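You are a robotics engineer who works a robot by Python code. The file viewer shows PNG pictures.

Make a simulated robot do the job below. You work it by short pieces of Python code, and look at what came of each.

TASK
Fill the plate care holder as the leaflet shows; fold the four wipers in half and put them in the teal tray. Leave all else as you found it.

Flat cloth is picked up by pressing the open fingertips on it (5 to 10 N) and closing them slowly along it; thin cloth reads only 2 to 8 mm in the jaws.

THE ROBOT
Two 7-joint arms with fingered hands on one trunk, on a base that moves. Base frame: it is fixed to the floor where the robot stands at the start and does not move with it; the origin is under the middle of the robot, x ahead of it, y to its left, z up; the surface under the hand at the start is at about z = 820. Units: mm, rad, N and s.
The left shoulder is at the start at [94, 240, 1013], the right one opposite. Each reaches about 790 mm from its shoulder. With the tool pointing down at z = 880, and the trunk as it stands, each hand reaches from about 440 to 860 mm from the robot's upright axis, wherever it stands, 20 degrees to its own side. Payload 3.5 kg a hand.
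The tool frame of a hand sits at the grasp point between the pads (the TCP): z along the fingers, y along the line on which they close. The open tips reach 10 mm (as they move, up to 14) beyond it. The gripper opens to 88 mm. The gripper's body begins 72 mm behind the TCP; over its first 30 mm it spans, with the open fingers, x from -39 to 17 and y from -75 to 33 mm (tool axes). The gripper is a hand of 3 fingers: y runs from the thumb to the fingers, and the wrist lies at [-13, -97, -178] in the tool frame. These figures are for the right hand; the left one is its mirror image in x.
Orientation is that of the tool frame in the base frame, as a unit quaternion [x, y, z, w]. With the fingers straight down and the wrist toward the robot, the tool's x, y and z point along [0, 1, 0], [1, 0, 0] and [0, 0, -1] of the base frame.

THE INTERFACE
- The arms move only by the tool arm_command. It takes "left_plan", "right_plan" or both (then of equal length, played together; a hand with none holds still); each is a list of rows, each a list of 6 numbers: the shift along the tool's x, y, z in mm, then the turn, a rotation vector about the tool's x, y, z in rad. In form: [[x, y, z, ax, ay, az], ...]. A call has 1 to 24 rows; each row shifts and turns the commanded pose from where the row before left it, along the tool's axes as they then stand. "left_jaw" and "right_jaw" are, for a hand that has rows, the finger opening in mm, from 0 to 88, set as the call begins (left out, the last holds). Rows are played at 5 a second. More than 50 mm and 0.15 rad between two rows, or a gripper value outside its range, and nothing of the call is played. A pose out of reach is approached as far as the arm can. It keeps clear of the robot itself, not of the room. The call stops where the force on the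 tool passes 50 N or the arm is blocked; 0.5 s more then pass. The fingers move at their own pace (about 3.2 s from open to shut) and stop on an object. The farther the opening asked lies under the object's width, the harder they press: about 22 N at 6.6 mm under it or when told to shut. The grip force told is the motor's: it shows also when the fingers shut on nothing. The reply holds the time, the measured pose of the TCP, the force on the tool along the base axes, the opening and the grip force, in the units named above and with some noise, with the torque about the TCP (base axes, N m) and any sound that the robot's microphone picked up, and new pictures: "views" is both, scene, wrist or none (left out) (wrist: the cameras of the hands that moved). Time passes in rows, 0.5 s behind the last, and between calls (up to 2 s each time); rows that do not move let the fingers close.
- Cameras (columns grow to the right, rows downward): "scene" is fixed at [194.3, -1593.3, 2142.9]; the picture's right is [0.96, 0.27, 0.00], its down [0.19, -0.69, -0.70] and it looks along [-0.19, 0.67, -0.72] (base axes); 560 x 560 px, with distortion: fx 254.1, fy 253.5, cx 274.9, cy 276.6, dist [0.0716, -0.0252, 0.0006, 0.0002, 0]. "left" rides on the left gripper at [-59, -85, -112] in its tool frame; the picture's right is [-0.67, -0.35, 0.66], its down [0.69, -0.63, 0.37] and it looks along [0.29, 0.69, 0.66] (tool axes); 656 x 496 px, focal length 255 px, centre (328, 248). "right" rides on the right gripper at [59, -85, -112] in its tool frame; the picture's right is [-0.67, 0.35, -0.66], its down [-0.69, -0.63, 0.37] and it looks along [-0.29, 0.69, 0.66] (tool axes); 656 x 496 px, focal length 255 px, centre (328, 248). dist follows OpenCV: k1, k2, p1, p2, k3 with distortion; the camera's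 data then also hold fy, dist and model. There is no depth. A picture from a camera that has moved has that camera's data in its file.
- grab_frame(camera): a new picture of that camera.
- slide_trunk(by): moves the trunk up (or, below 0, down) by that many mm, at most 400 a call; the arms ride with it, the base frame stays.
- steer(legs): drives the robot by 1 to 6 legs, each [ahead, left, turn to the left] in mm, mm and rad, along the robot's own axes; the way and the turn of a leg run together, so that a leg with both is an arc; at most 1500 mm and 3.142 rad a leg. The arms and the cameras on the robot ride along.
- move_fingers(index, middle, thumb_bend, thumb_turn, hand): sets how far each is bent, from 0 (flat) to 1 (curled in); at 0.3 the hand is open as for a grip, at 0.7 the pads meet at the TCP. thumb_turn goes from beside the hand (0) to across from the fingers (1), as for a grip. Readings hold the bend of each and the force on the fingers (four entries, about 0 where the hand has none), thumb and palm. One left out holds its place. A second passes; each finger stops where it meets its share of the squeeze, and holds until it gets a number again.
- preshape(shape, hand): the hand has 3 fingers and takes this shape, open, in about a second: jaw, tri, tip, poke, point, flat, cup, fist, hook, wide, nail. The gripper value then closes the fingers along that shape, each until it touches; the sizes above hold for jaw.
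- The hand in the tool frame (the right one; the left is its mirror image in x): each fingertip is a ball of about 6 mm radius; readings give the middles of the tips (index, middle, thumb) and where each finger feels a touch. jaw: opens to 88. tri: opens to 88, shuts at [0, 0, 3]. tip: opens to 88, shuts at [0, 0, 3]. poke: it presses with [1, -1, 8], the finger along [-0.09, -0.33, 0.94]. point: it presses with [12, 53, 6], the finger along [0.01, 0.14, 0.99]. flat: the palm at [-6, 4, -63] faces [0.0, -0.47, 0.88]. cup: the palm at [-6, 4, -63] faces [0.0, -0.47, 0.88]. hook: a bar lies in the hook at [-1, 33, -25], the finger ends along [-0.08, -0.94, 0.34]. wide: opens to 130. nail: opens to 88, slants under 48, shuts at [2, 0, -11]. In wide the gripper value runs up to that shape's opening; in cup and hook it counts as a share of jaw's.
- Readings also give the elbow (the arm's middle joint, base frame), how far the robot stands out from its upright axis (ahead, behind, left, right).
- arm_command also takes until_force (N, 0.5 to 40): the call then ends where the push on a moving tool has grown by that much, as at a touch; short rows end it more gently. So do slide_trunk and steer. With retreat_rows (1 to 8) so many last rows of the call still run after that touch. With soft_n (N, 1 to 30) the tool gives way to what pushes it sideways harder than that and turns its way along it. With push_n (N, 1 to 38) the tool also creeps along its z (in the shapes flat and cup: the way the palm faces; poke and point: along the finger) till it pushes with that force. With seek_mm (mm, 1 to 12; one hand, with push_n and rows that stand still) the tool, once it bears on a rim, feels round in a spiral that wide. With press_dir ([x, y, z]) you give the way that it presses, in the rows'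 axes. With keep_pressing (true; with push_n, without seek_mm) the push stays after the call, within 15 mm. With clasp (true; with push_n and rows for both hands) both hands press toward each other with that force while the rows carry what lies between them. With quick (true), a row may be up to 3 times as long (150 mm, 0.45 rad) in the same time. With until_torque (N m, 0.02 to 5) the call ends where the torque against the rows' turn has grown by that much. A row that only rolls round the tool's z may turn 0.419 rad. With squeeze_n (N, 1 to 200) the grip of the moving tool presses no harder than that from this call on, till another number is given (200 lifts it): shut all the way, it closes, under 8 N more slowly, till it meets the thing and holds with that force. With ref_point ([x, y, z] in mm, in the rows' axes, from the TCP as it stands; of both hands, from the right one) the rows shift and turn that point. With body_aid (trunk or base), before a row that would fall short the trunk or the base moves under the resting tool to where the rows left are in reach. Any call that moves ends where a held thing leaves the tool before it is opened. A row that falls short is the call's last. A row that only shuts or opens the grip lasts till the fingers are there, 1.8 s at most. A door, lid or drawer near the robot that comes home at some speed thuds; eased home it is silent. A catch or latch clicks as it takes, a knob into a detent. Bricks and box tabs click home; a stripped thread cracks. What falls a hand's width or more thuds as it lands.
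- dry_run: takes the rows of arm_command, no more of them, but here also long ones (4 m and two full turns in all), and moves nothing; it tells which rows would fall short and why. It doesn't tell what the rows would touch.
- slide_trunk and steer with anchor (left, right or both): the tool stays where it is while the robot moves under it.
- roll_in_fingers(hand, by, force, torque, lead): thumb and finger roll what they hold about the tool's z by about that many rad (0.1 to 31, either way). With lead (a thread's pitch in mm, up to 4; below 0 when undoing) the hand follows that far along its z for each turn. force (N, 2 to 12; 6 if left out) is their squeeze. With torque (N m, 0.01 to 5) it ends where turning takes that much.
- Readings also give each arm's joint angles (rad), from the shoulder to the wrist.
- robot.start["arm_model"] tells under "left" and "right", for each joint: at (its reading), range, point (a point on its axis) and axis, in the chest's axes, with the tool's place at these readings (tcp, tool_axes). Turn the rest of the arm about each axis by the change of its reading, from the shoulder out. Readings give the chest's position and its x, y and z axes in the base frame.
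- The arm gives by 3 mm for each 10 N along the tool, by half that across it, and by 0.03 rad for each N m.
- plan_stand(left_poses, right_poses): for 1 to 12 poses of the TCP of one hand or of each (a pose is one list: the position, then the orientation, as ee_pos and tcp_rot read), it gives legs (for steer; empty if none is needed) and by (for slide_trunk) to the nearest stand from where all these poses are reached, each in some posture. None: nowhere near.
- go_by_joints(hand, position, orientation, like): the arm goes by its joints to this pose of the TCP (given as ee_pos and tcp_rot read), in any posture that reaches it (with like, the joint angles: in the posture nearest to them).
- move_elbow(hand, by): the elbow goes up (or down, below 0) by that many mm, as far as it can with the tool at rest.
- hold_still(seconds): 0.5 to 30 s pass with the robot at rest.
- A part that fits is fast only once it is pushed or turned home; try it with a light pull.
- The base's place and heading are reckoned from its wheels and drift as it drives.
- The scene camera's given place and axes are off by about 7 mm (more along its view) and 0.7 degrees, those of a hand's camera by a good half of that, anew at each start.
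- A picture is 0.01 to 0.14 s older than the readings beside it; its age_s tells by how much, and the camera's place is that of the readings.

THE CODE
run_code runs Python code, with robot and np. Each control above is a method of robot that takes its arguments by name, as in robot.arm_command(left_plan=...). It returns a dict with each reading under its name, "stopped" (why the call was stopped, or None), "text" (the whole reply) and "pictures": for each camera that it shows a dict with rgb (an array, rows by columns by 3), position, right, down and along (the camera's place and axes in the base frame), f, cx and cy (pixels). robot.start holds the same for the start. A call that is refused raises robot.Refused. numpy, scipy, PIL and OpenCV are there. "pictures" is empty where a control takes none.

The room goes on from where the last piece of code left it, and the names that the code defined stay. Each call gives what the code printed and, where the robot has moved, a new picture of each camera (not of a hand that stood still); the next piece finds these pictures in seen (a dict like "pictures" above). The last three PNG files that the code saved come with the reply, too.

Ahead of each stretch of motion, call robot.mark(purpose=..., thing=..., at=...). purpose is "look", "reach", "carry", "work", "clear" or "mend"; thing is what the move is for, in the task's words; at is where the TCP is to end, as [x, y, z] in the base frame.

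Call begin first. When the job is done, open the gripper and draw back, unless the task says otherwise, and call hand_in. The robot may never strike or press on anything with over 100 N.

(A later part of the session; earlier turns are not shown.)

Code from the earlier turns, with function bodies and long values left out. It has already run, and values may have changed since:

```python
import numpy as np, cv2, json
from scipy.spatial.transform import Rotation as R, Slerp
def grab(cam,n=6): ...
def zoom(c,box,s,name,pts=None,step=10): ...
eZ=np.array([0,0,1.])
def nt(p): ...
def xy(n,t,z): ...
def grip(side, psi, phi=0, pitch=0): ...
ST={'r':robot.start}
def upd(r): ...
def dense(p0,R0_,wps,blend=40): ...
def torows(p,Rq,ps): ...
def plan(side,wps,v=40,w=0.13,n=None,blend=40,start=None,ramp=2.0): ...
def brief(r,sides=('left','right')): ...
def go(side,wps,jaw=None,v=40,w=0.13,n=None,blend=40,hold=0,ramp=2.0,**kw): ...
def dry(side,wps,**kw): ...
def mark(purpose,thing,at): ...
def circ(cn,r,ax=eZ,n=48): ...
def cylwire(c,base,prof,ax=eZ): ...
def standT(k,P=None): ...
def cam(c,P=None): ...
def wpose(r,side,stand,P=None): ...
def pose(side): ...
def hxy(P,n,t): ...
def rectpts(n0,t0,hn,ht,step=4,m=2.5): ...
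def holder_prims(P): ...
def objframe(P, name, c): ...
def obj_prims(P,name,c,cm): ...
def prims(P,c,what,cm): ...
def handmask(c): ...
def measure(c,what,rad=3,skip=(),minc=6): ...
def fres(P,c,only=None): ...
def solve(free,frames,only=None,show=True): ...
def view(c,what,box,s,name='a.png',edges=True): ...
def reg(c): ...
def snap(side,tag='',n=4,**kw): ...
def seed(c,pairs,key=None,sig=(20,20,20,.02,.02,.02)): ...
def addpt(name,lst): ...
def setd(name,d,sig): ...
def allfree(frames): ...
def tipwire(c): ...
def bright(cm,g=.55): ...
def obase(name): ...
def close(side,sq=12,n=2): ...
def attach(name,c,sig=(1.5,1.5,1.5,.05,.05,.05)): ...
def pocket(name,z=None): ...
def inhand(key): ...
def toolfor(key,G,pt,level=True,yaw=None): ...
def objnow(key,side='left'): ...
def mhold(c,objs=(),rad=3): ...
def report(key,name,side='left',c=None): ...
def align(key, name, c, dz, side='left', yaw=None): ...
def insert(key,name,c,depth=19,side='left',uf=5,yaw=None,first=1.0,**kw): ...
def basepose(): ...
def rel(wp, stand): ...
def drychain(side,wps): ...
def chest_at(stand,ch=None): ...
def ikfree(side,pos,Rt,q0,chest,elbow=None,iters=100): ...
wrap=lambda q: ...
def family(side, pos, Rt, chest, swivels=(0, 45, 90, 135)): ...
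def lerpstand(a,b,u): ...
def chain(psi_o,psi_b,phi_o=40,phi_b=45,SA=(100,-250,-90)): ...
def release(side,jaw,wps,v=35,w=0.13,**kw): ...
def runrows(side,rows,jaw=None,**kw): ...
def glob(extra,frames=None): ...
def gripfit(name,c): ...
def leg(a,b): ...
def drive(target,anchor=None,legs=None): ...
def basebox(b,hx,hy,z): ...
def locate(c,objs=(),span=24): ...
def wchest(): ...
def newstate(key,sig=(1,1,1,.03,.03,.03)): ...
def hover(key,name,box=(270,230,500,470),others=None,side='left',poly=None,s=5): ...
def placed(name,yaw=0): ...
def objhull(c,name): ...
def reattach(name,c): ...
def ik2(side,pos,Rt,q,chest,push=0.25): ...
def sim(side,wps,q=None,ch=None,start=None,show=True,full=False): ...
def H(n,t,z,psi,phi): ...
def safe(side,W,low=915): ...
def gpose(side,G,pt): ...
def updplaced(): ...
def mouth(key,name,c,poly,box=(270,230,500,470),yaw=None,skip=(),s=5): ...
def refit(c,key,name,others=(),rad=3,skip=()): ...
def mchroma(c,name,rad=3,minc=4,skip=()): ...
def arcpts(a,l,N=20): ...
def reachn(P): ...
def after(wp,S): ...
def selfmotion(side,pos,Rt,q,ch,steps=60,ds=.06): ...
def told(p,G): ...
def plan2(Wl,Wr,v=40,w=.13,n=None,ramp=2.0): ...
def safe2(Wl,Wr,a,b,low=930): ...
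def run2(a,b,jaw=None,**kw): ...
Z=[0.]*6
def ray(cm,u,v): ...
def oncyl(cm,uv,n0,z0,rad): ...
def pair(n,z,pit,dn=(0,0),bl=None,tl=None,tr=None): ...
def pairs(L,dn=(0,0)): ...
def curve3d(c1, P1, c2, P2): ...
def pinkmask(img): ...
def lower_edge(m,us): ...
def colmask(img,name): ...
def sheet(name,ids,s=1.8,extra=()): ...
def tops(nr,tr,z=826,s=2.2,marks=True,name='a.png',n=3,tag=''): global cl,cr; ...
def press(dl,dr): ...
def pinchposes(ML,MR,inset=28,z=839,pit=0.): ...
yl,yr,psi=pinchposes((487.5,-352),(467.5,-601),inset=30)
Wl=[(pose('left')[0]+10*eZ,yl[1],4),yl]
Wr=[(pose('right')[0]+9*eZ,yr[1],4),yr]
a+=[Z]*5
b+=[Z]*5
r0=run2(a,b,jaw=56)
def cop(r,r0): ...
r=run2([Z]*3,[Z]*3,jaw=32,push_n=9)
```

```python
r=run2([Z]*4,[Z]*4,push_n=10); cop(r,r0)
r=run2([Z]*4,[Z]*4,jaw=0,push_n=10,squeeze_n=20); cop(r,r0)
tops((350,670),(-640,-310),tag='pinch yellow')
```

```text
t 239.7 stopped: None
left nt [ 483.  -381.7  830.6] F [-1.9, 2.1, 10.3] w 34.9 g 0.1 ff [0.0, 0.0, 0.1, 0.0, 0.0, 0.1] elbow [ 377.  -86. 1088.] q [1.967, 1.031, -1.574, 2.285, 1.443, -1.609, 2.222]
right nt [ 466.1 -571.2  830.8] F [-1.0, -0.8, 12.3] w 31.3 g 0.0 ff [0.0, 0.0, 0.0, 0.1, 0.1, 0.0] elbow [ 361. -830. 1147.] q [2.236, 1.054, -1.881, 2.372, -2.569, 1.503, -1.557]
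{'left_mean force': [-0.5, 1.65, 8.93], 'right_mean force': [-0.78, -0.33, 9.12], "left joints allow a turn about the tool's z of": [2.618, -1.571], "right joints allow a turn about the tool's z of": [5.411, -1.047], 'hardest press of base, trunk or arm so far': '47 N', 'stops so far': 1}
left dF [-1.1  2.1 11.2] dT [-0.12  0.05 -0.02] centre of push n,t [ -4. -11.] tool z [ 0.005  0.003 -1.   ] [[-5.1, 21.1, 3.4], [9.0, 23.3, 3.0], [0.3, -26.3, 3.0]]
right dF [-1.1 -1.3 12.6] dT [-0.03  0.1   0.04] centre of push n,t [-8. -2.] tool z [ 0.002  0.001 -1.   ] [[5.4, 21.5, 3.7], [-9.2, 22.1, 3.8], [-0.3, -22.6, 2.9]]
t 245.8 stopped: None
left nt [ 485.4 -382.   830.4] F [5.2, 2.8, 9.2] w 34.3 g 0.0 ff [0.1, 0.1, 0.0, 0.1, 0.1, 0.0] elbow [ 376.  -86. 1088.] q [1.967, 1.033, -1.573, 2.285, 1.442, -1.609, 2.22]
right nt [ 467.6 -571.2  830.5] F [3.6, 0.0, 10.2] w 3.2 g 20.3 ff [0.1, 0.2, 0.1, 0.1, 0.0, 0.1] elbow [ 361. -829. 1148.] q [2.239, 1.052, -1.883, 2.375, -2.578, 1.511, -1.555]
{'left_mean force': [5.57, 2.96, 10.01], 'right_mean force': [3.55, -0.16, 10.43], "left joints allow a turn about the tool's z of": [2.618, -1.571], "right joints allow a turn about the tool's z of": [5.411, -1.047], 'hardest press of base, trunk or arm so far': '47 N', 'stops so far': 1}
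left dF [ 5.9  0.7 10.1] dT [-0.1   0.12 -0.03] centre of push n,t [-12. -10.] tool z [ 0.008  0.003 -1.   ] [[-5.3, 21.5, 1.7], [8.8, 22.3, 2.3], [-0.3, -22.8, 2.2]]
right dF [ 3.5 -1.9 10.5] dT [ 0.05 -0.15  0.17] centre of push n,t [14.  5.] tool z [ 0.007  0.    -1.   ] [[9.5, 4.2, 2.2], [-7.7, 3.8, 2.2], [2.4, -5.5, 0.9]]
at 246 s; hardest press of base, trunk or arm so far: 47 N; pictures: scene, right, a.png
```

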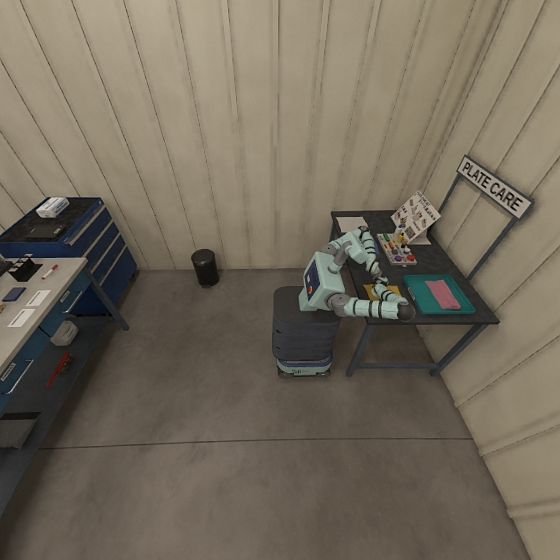

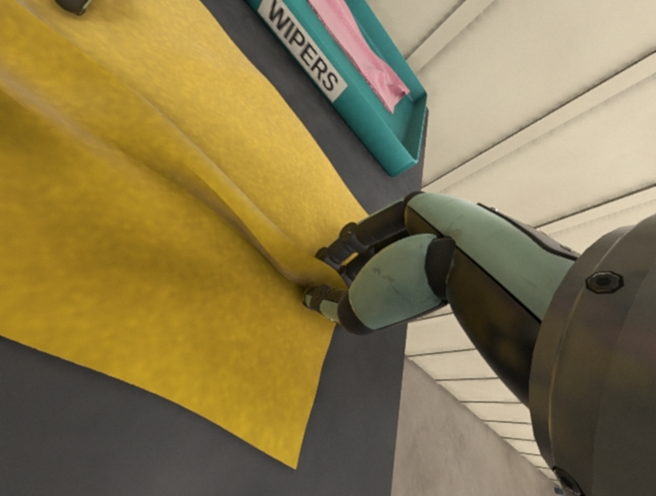

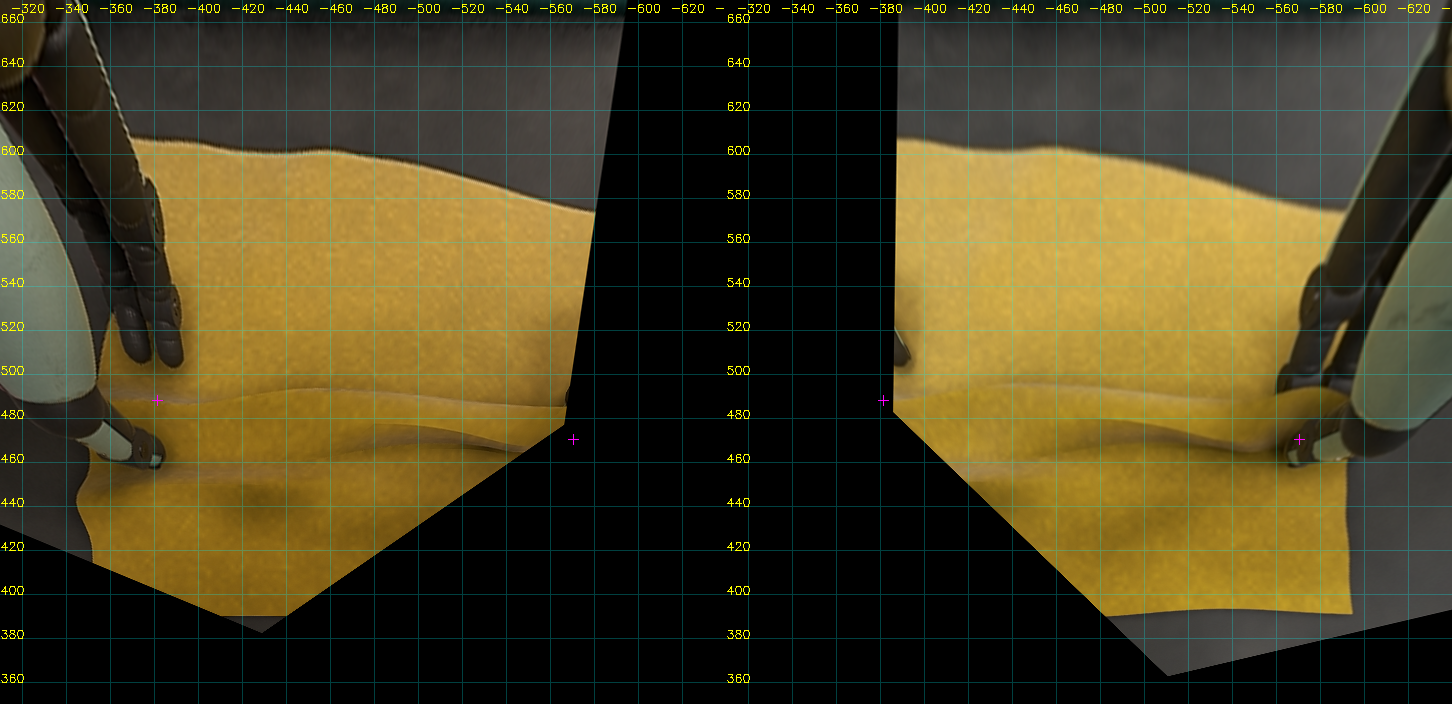

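```python
print(ST['r']['text'])
```

```text
clock: 245.8
left_ee_pos: [575.9, -223.4, 830.4]
left_tcp_rot: [0.627, 0.779, 0.004, 0.001]
left_ft_force: [5.2, 2.8, 9.2]
left_mean force: [5.57, 2.96, 10.01]
left_ft_torque: [-0.12, 0.05, -0.04]
left_gripper_width: 34.3
left_grasp_force: 0.0
left_shape: jaw
left_bend: [0.56, 0.55, 0.54, 1.0]
left_finger forces: [0.1, 0.1, 0.0, 0.1, 0.1, 0.0]
left_fingertips: [[-5.3, 21.5, 1.7], [8.8, 22.3, 2.3], [-0.3, -22.8, 2.2]]
left_joint angles: [1.967, 1.033, -1.573, 2.285, 1.442, -1.609, 2.22]
left_elbow: [385.0, 28.0, 1088.0]
right_ee_pos: [614.2, -409.5, 830.5]
right_tcp_rot: [0.625, 0.78, 0.003, 0.002]
right_ft_force: [3.6, 0.0, 10.2]
right_mean force: [3.55, -0.16, 10.43]
right_ft_torque: [-0.06, -0.13, 0.09]
right_gripper_width: 3.2
right_grasp_force: 20.3
right_shape: jaw
right_bend: [0.7, 0.7, 0.67, 1.0]
right_finger forces: [0.1, 0.2, 0.1, 0.1, 0.0, 0.1]
right_fingertips: [[9.5, 4.2, 2.2], [-7.7, 3.8, 2.2], [2.4, -5.5, 0.9]]
right_joint angles: [2.239, 1.052, -1.883, 2.375, -2.578, 1.511, -1.555]
right_elbow: [588.0, -687.1, 1148.0]
left joints allow a turn about the tool's z of: [2.618, -1.571]
right joints allow a turn about the tool's z of: [5.411, -1.047]
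trunk travel left (down, up): [-105.0, 349.0]
robot x, y, heading: [128.0, -444.0, 0.296]
stands out: [550.0, 260.0, 440.0, 440.0]
chest position: [192.4, -424.9, 1015.2]
chest axes: [[0.9063, 0.2784, -0.3181], [-0.2936, 0.9559, 0.0], [0.3041, 0.0934, 0.948]]
hardest press of base, trunk or arm so far: 47 N
stops so far: 1
at 246 s; hardest press of base, trunk or arm so far: 47 N; pictures: none, as the robot has not moved
```

```python
r=upd(robot.arm_command(left_plan=[Z]*4,left_jaw=0,push_n=8,squeeze_n=20)); brief(r); cop(r,r0)
tops((350,670),(-640,-310),tag='pinch yellow')
```

```text
t 247.1 stopped: None
left nt [ 484.8 -382.1  831.1] F [3.2, 1.7, 7.9] w 33.3 g 0.0 ff [0.0, 0.0, 0.1, 0.1, 0.0, 0.1] elbow [ 376.  -86. 1089.] q [1.969, 1.033, -1.571, 2.285, 1.447, -1.609, 2.22]
right nt [ 467.5 -571.2  830.5] F [4.1, 0.0, 10.2] w 3.2 g 19.4 ff [0.1, 0.0, 0.1, 0.1, 0.1, 0.1] elbow [ 361. -829. 1147.] q [2.239, 1.052, -1.883, 2.375, -2.578, 1.51, -1.555]
{'left_mean force': [4.03, 2.28, 8.95], 'right_mean force': [3.79, 0.06, 10.12], "left joints allow a turn about the tool's z of": [2.618, -1.571], 'hardest press of base, trunk or arm so far': '47 N', 'stops so far': 1}
left dF [3.6 0.2 8.8] dT [-0.05  0.06 -0.01] centre of push n,t [-6. -5.] tool z [ 0.005  0.003 -1.   ] [[-5.3, 21.5, 1.7], [8.8, 23.5, 4.1], [-0.1, -25.7, 2.7]]
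right dF [ 4.  -2.1 10.5] dT [ 0.04 -0.16  0.16] centre of push n,t [15.  3.] tool z [ 0.007  0.    -1.   ] [[9.5, 4.2, 2.2], [-7.7, 3.8, 2.2], [2.4, -5.5, 0.9]]
at 247 s; hardest press of base, trunk or arm so far: 47 N; pictures: scene, a.png
```

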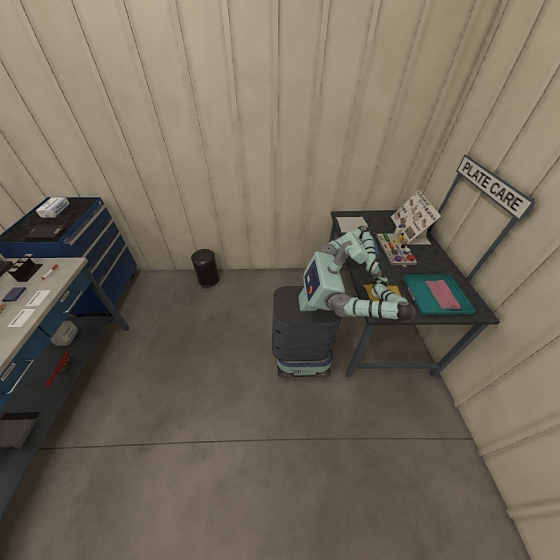

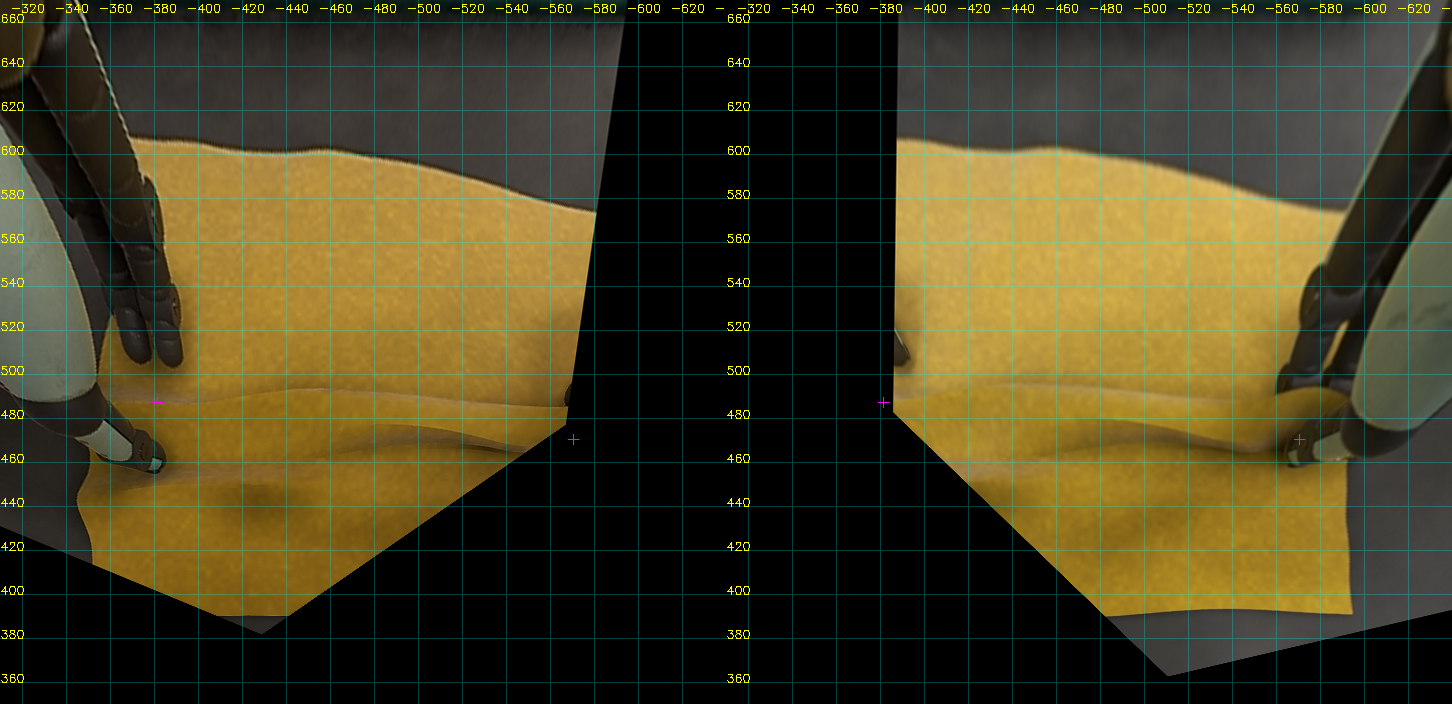

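```python
mark('mend','wipers',pose('left')[0])
r=upd(robot.arm_command(left_plan=[[0,0,-1.6,0,0,0],Z],left_jaw=39)); brief(r,('left',))
r=upd(robot.arm_command(left_plan=[Z]*3,push_n=7)); brief(r,('left',))
r=upd(robot.arm_command(left_plan=[Z]*3,left_jaw=0,push_n=7,squeeze_n=20)); brief(r); cop(r,r0)
tops((350,670),(-640,-310),tag='pinch yellow')
```

```text
t 247.9 stopped: None
left nt [ 484.  -382.   830.9] F [1.4, 1.3, 4.4] w 41.0 g 0.1 ff [0.0, 0.0, 0.1, 0.0, 0.0, 0.0] elbow [ 376.  -86. 1089.] q [1.97, 1.033, -1.573, 2.288, 1.445, -1.613, 2.225]
{"left joints allow a turn about the tool's z of": [2.618, -1.571], 'hardest press of base, trunk or arm so far': '47 N', 'stops so far': 1}
t 249.0 stopped: None
left nt [ 482.7 -381.9  830.4] F [-2.1, -0.6, 8.1] w 31.8 g 1.5 ff [0.0, 0.0, 0.1, 0.1, 0.0, 0.1] elbow [ 376.  -86. 1088.] q [1.967, 1.033, -1.571, 2.286, 1.447, -1.607, 2.218]
{'left_mean force': [-1.38, -0.44, 6.17], 'right_mean force': [4.22, 0.34, 9.44], "left joints allow a turn about the tool's z of": [2.618, -1.571], 'hardest press of base, trunk or arm so far': '47 N', 'stops so far': 1}
t 250.3 stopped: None
left nt [ 484.2 -383.1  828.6] F [1.7, -3.4, 7.7] w 11.7 g 20.1 ff [0.0, 0.1, 0.0, 0.1, 0.0, 0.0] elbow [ 377.  -86. 1087.] q [1.96, 1.03, -1.574, 2.288, 1.429, -1.609, 2.229]
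right nt [ 467.4 -571.2  830.6] F [3.5, 1.4, 9.9] w 3.2 g 19.5 ff [0.0, 0.0, 0.0, 0.1, 0.1, 0.0] elbow [ 361. -829. 1147.] q [2.238, 1.051, -1.883, 2.374, -2.578, 1.51, -1.555]
{'left_mean force': [1.89, -0.42, 4.1], 'right_mean force': [3.06, 0.07, 10.24], "left joints allow a turn about the tool's z of": [2.618, -1.571], 'hardest press of base, trunk or arm so far': '47 N', 'stops so far': 1}
left dF [ 0.7 -4.2  8.6] dT [ 0.06 -0.04  0.05] centre of push n,t [5. 7.] tool z [ 0.012  0.001 -1.   ] [[-3.2, 8.2, 0.8], [9.0, 5.8, 0.0], [-0.8, -3.3, -0.5]]
right dF [ 3.8 -0.5 10.2] dT [ 0.07 -0.18  0.18] centre of push n,t [18.  7.] tool z [ 0.007  0.    -1.   ] [[9.5, 4.2, 2.2], [-7.7, 3.8, 2.2], [2.4, -5.5, 0.9]]
at 250 s; hardest press of base, trunk or arm so far: 47 N; pictures: scene, left, a.png
```

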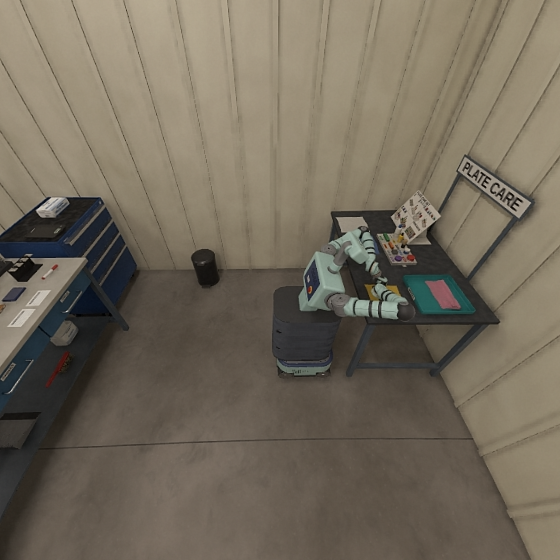

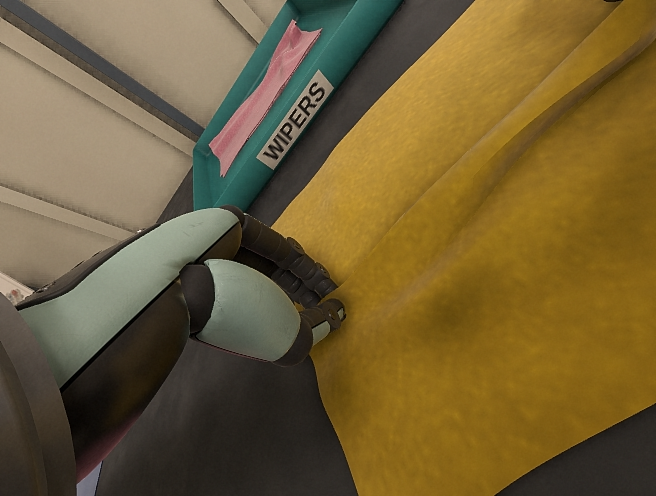

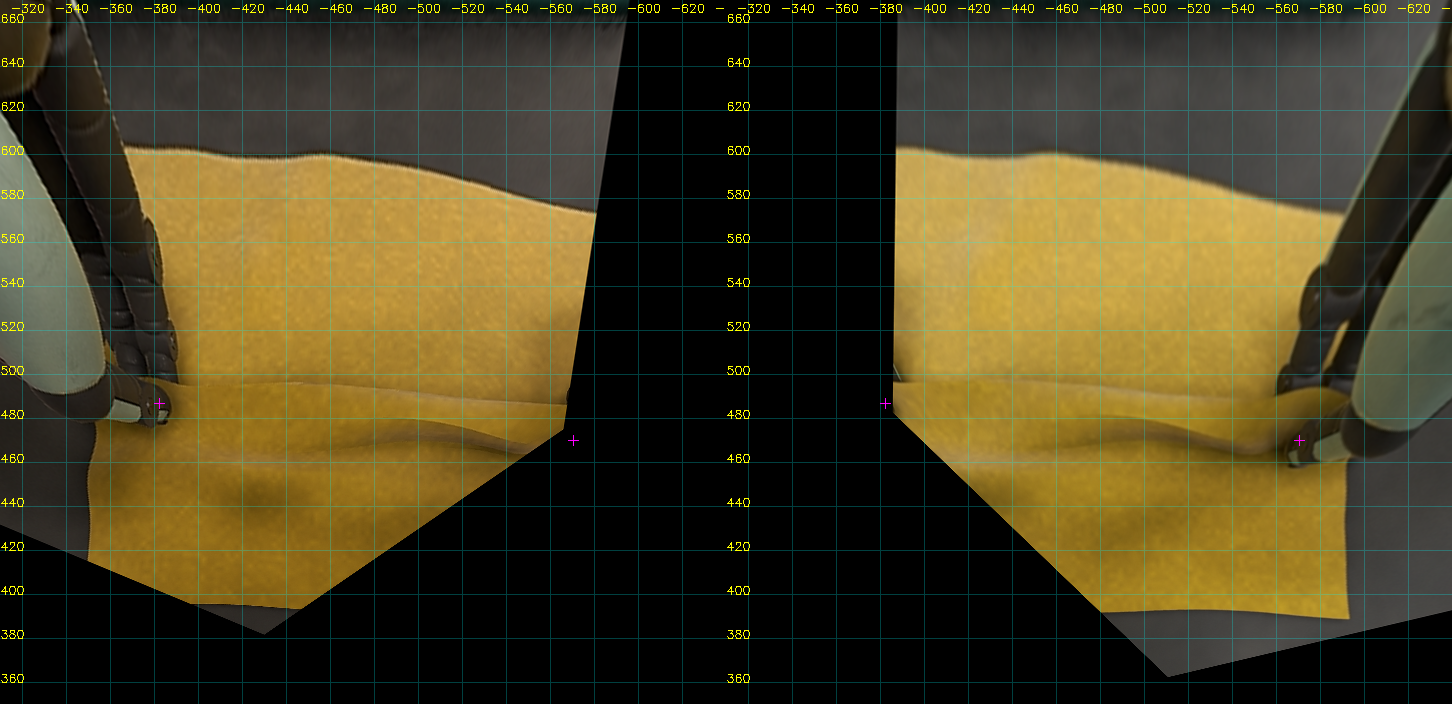

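```python
TL,TR=-360,-549
pl_,Gl_=pose('left'); pr_,Gr_=pose('right')
l1,r1=pair(530,990,0,dn=(0,0))
Wl=[(pl_+110*eZ,Gl_,50),l1]; Wr=[(pr_+110*eZ,Gr_,50),r1]
a,b=plan2(Wl,Wr,v=22,ramp=3); safe2(Wl,Wr,a,b)
mark('work','wipers',xy(530,-454,990)); r=run2(a,b)
print(r['left_fingertips'],r['right_fingertips'])
cl=snap('left','hang yellow',n=2); cr=snap('right','hang yellow',n=2)
sc=grab('scene',8); zoom(sc,(350,250,460,330),9,'a.png',step=0)
```

```text
left elbow lowest 1098 err 0.0 q [ 2.26  1.15 -1.44  2.03  1.94 -1.7   1.92]
right elbow lowest 1157 err 0.0 q [ 2.5   1.11 -1.73  2.01 -2.06  1.49 -2.12]
12 rows: every row is in reach
t 253.2 stopped: None
left nt [ 527.9 -359.3  986.3] F [0.2, 0.3, -0.3] w 0.9 g 20.7 ff [0.0, 0.0, 0.0, 0.0, 0.1, 0.0] elbow [ 338.  -73. 1162.] q [2.25, 1.157, -1.433, 2.037, 1.932, -1.7, 1.922]
right nt [ 527.7 -549.8  985.8] F [-0.3, 1.6, -0.4] w 2.4 g 20.8 ff [0.1, 0.1, 0.0, 0.0, 0.0, 0.0] elbow [ 326. -829. 1203.] q [2.477, 1.108, -1.709, 2.014, -2.082, 1.501, -2.121]
{"left joints allow a turn about the tool's z of": [1.92, -1.396], "right joints allow a turn about the tool's z of": [5.236, -0.698], 'hardest press of base, trunk or arm so far': '47 N', 'stops so far': 1}
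[[-5.1, 6.7, 3.6], [8.7, 5.1, 2.2], [-0.1, -2.2, -0.2]] [[8.9, 4.4, 2.6], [-8.4, 2.8, 3.9], [0.9, -6.3, 1.2]]
at 254 s; hardest press of base, trunk or arm so far: 47 N; pictures: scene, right, left, a.png
```

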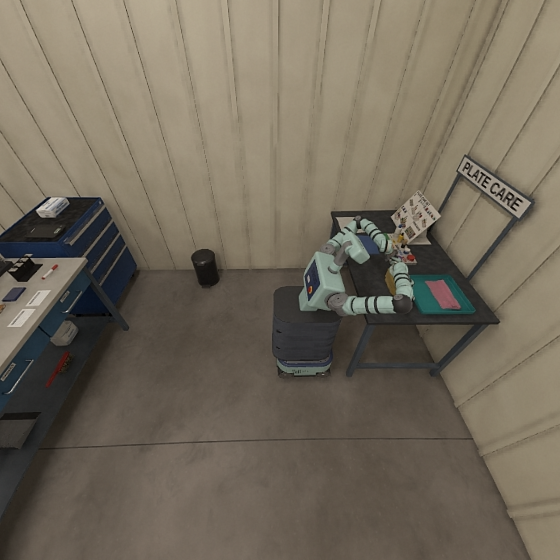

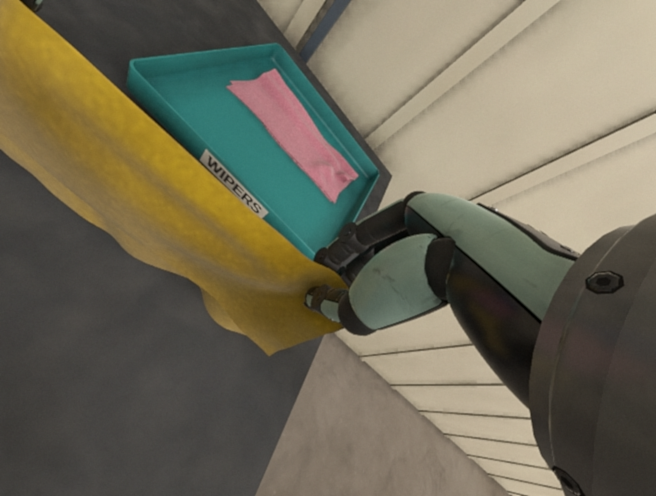

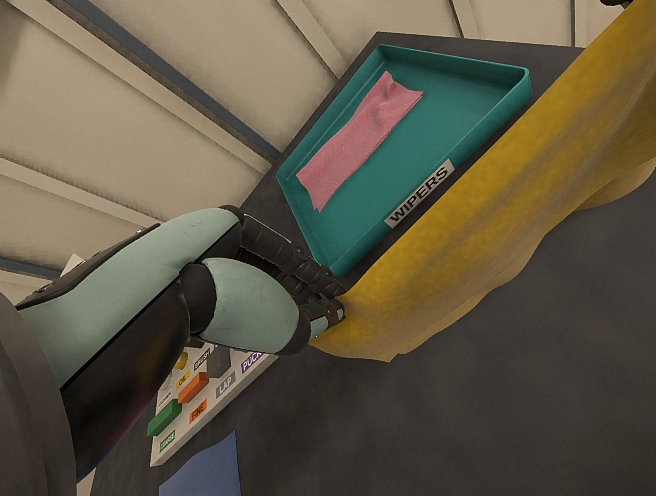

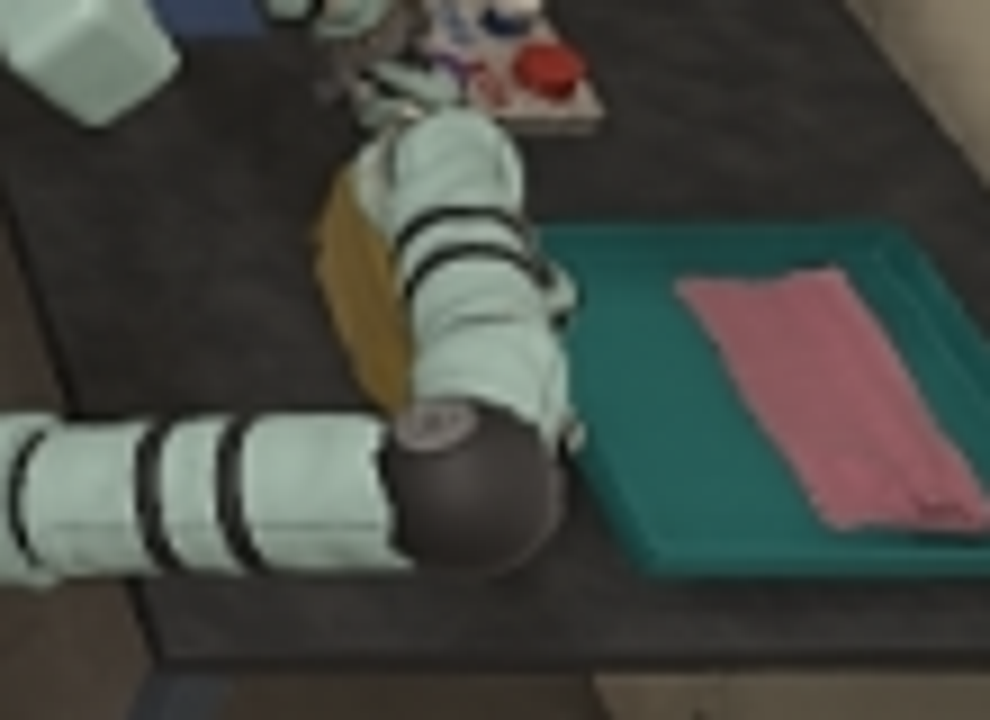

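```python
Wl,Wr=pairs([(700,992,3,25),(718,955,4,14),(750,930,8,20),(795,906,16,25),(836,888,24)],dn=(0,0))
a,b=plan2(Wl,Wr,v=21,ramp=2); safe2(Wl,Wr,a,b)
mark('carry','wipers',xy(848,-454,850)); r=run2(a,b)
tops((680,980),(-640,-270),z=830,n=1,tag='lay yellow',name='b.png')
sc=grab('scene',8); zoom(sc,(400,250,490,330),10,'a.png',step=0)
```

```text
left elbow lowest 1031 err 0.0 q [ 1.87  0.58 -1.44  0.83  1.05 -0.86  1.3 ]
right elbow lowest 1053 err 0.0 q [ 1.98  0.55 -1.71  0.81 -2.36  0.77 -2.15]
19 rows: every row is in reach
t 259.3 stopped: None
left nt [ 834.  -360.1  886.6] F [1.3, -2.0, -0.9] w 0.0 g 20.3 ff [0.0, 0.0, 0.1, 0.0, 0.1, 0.0] elbow [ 421. -201. 1032.] q [1.876, 0.588, -1.436, 0.834, 1.051, -0.862, 1.3]
right nt [ 834.2 -549.2  888.3] F [-0.9, 1.6, 1.2] w 0.3 g 20.4 ff [0.0, 0.0, 0.0, 0.0, 0.0, 0.0] elbow [ 421. -705. 1055.] q [1.986, 0.553, -1.705, 0.806, -2.358, 0.77, -2.157]
{"left joints allow a turn about the tool's z of": [0.349, -0.524], "right joints allow a turn about the tool's z of": [0.524, -0.349], 'hardest press of base, trunk or arm so far': '47 N', 'stops so far': 1}
at 260 s; hardest press of base, trunk or arm so far: 47 N; pictures: scene, right, left, b.png, a.png
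```

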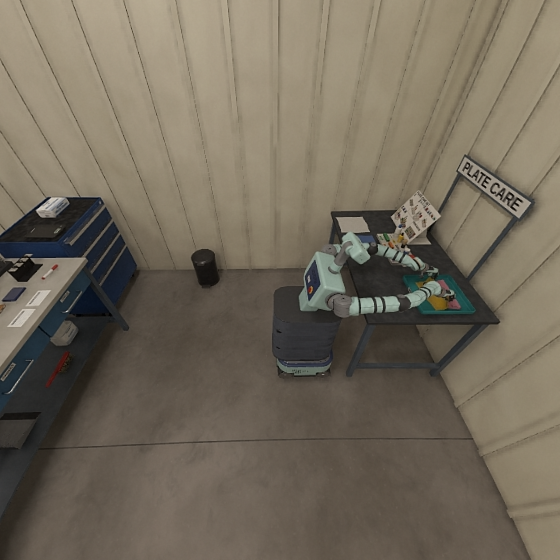

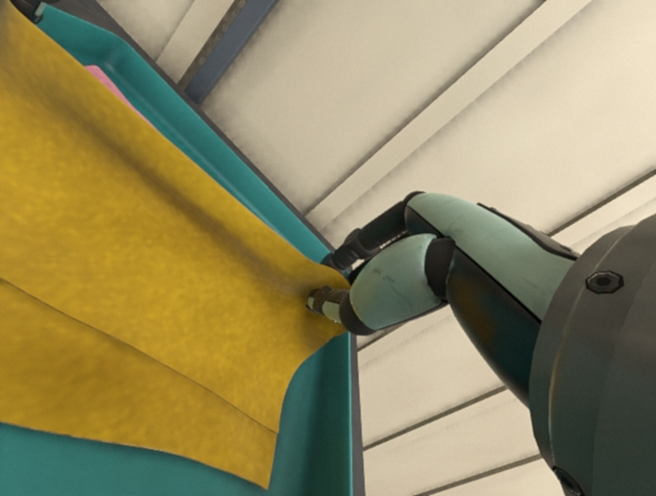

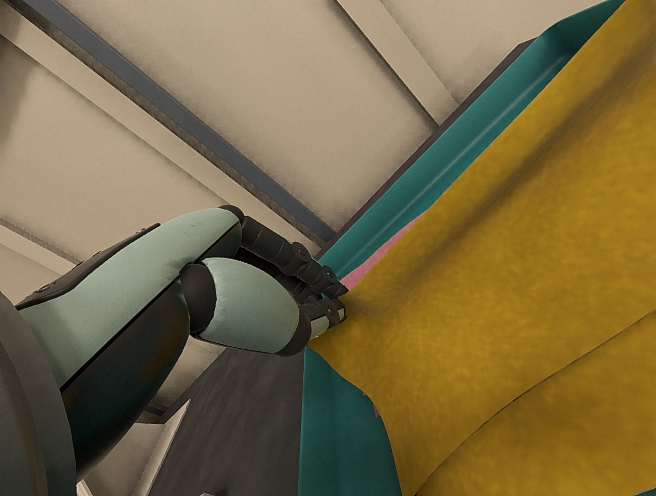

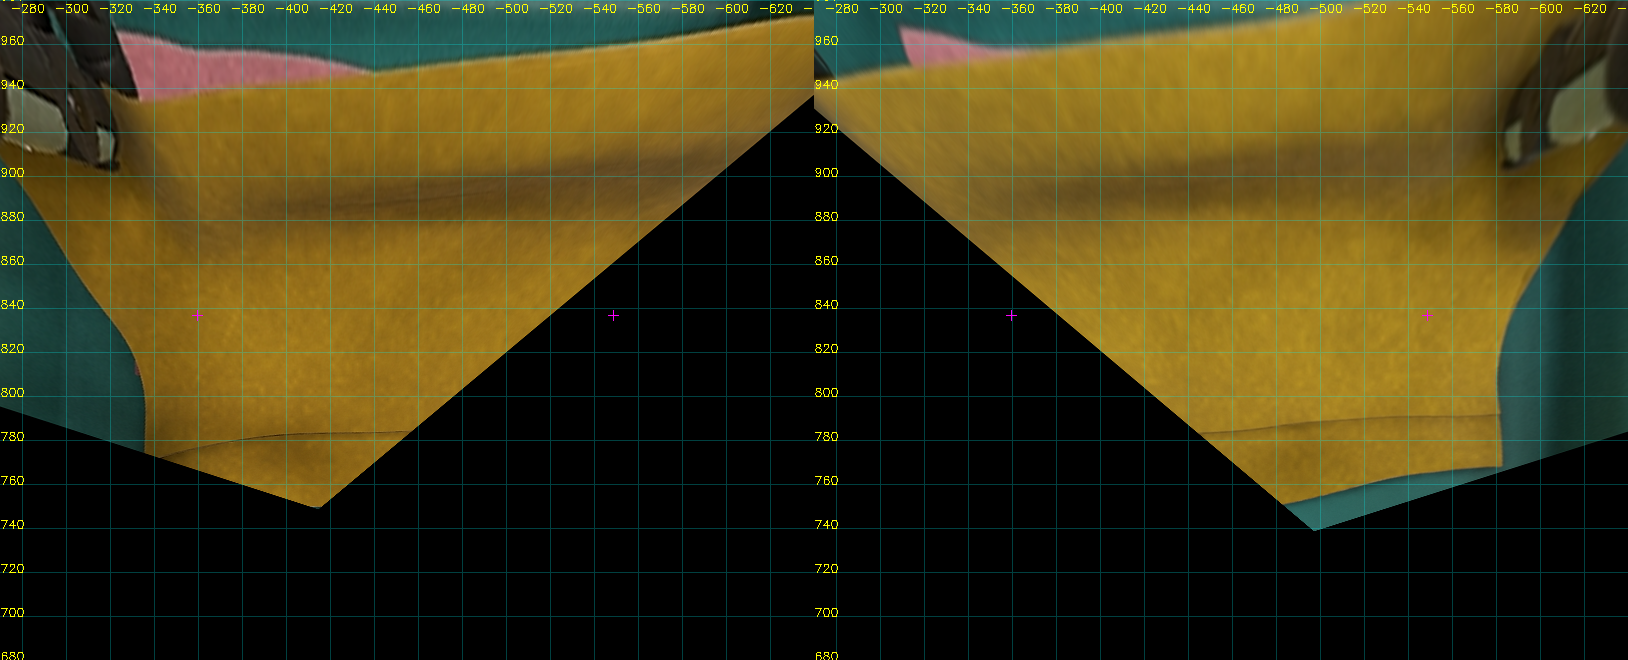

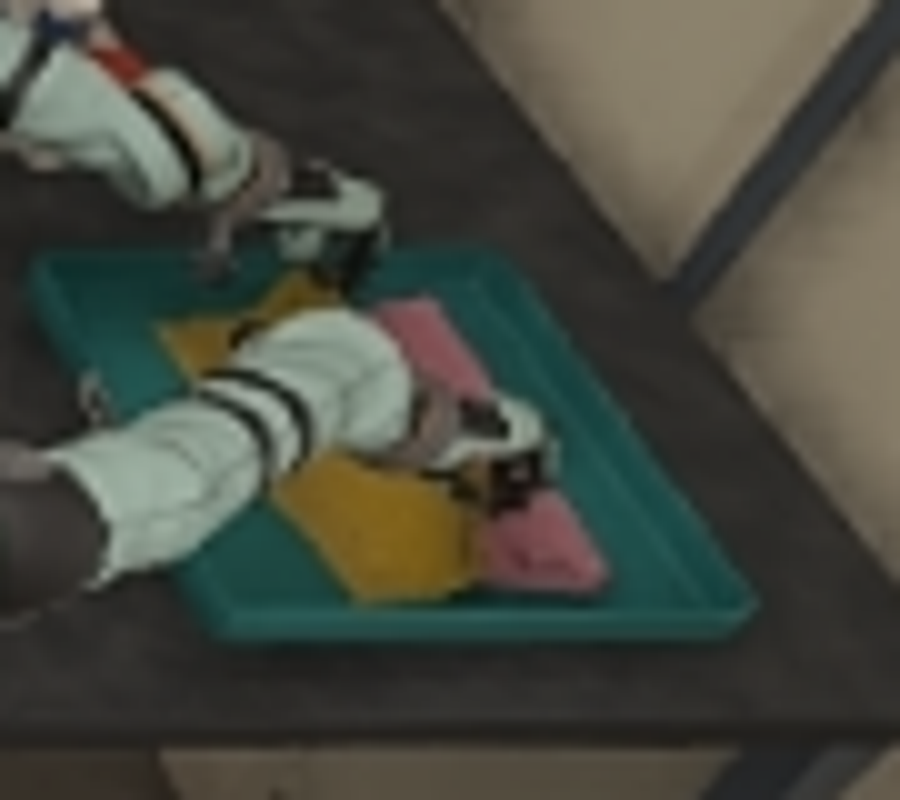

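```python
Wl,Wr=pairs([(842,858,30,10),(864,853,36)],dn=(0,1))
a,b=plan2(Wl,Wr,v=10,ramp=1.5); safe2(Wl,Wr,a,b)
r=run2(a,b)
tops((700,980),(-640,-270),z=830,n=1,tag='down yellow',name='b.png')
sc=grab('scene',8); zoom(sc,(400,250,490,330),10,'a.png',step=0)
```

```text
left elbow lowest 991 err 0.0 q [ 1.77  0.5  -1.48  0.72  0.54 -0.67  1.64]
right elbow lowest 1010 err 0.0 q [ 1.88  0.45 -1.78  0.67 -2.8   0.62 -1.66]
7 rows: every row is in reach
t 261.5 stopped: None
left nt [ 861.8 -360.6  853.4] F [2.3, -3.5, -1.8] w 0.0 g 20.1 ff [0.0, 0.1, 0.0, 0.1, 0.1, 0.1] elbow [ 420. -221.  994.] q [1.773, 0.487, -1.461, 0.688, 0.543, -0.651, 1.606]
right nt [ 862.7 -549.7  853.1] F [-1.2, 2.0, 0.3] w 0.0 g 19.8 ff [0.1, 0.0, 0.1, 0.0, 0.0, 0.0] elbow [ 421. -681. 1013.] q [1.88, 0.435, -1.791, 0.637, -2.763, 0.595, -1.676]
{"left joints allow a turn about the tool's z of": [0.349, -0.349], "right joints allow a turn about the tool's z of": [0.349, -0.349], 'hardest press of base, trunk or arm so far': '47 N', 'stops so far': 1}
at 262 s; hardest press of base, trunk or arm so far: 47 N; pictures: scene, right, left, b.png, a.png
```

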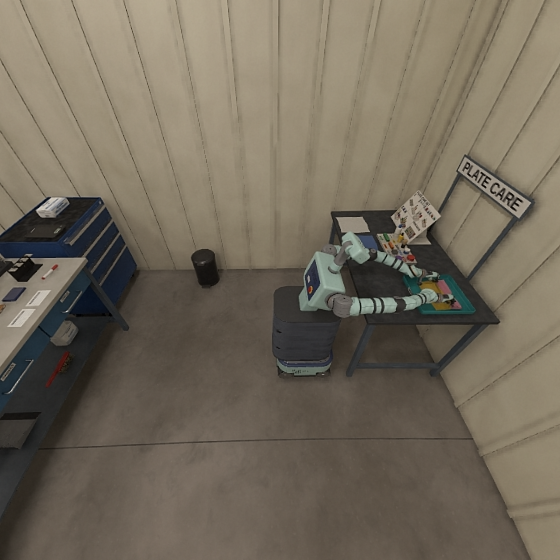

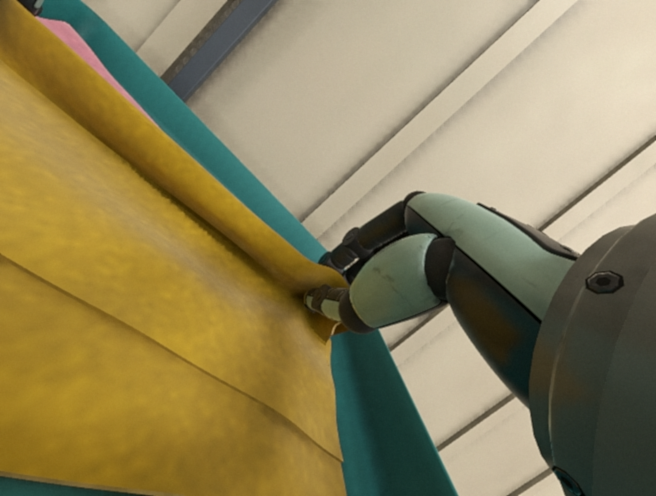

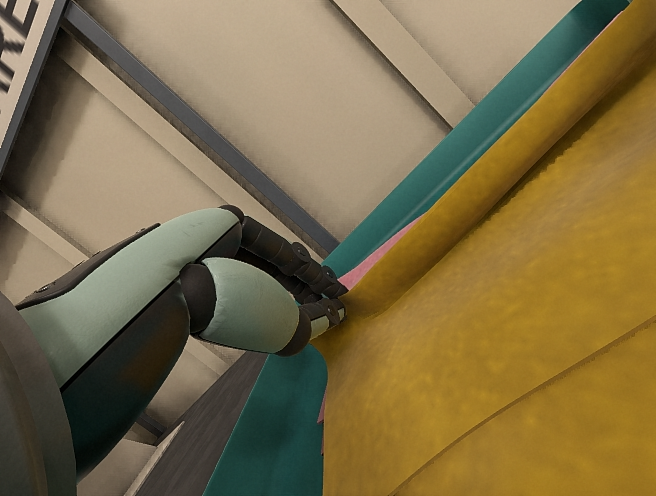

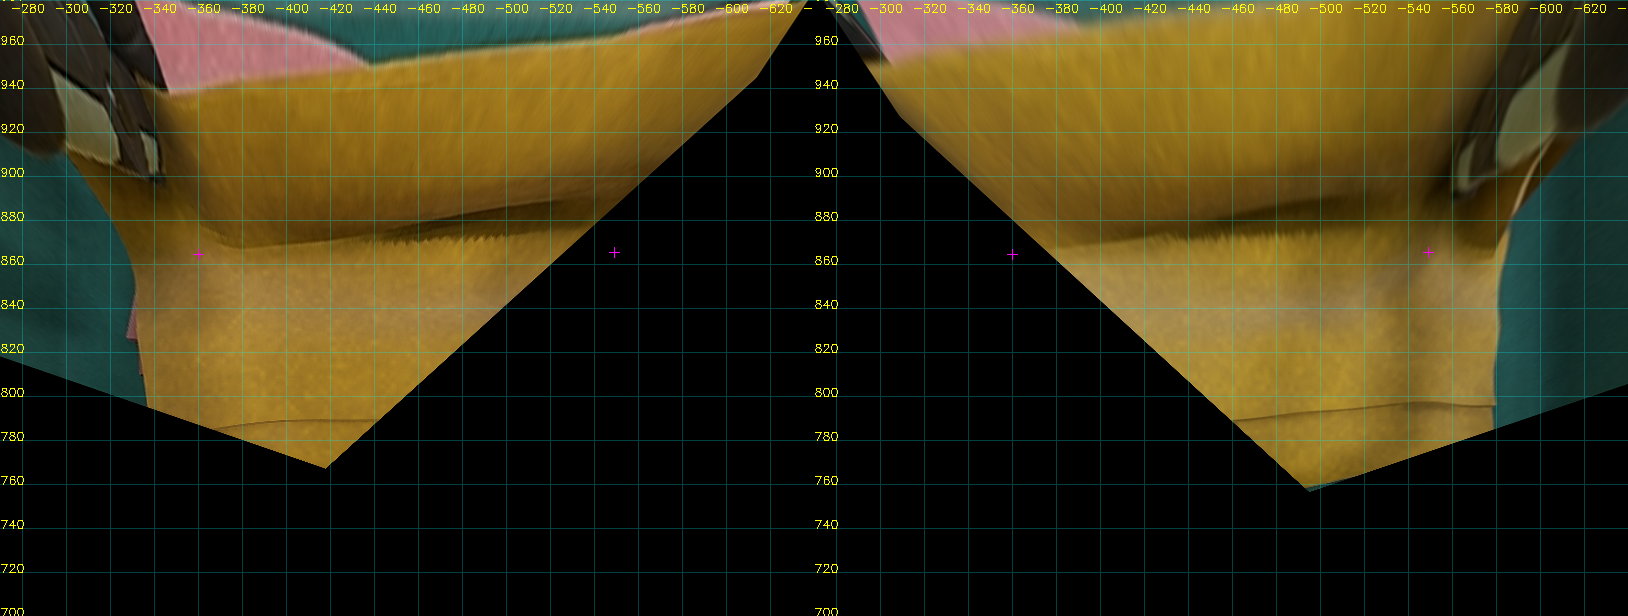

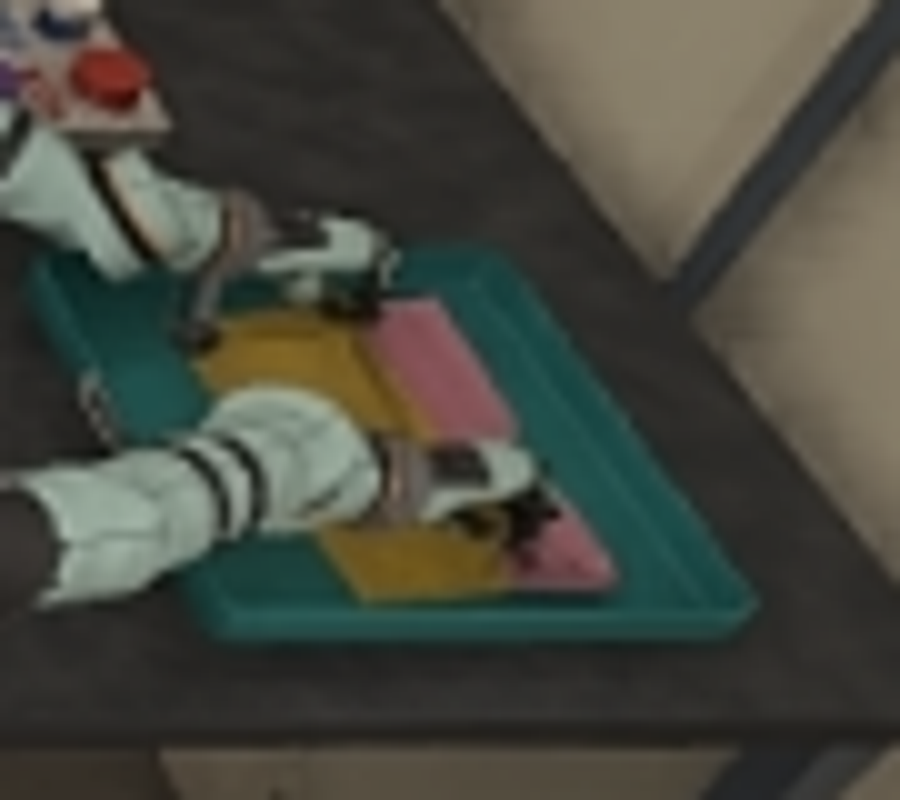

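```python
def pairs2(L):
    # rows: n, z, pitch, left's extra n, left's extra z, [blend]
    Wl=[];Wr=[]
    for x in L:
        bl=(x[5],) if len(x)>5 else ()
        Wl.append((xy(x[0]+x[3],TL,x[1]+x[4]),grip('left',0,0,x[2]))+bl); Wr.append((xy(x[0],TR,x[1]),grip('right',0,0,x[2]))+bl)
    return Wl,Wr
Wl,Wr=pairs2([(858,875,30,-2,2,12),(842,898,20,-6,6,14),(818,912,10,-10,9,12),(797,911,3,-12,10)])
a,b=plan2(Wl,Wr,v=12,ramp=1.5); safe2(Wl,Wr,a,b)
mark('mend','wipers',xy(850,-454,853)); r=run2(a,b)
tops((690,900),(-640,-270),z=830,n=1,tag='jog yellow',name='b.png')
sc=grab('scene',8); zoom(sc,(400,250,490,330),10,'a.png',step=0)
```

```text
left elbow lowest 1003 err 0.0 q [ 1.97  0.57 -1.3   0.74  1.6  -1.3   1.04]
right elbow lowest 1026 err 0.1 q [ 2.09  0.47 -1.73  0.55 -1.78  1.11 -2.83]
11 rows: every row is in reach
t 264.7 stopped: None
left nt [ 781.3 -359.7  921. ] F [1.2, -1.5, -1.3] w 0.0 g 20.2 ff [0.0, 0.0, 0.0, 0.0, 0.0, 0.0] elbow [ 418. -208. 1065.] q [1.965, 0.592, -1.3, 0.777, 1.587, -1.299, 1.056]
right nt [ 794.6 -548.9  911.4] F [-1.0, 3.1, -0.5] w 0.0 g 19.8 ff [0.0, 0.0, 0.0, 0.0, 0.0, 0.0] elbow [ 417. -674. 1078.] q [2.072, 0.473, -1.665, 0.555, -1.855, 1.121, -2.827]
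{"left joints allow a turn about the tool's z of": [0.524, -0.524], "right joints allow a turn about the tool's z of": [0.175, 0.0], 'hardest press of base, trunk or arm so far': '47 N', 'stops so far': 1}
at 265 s; hardest press of base, trunk or arm so far: 47 N; pictures: scene, right, left, b.png, a.png
```

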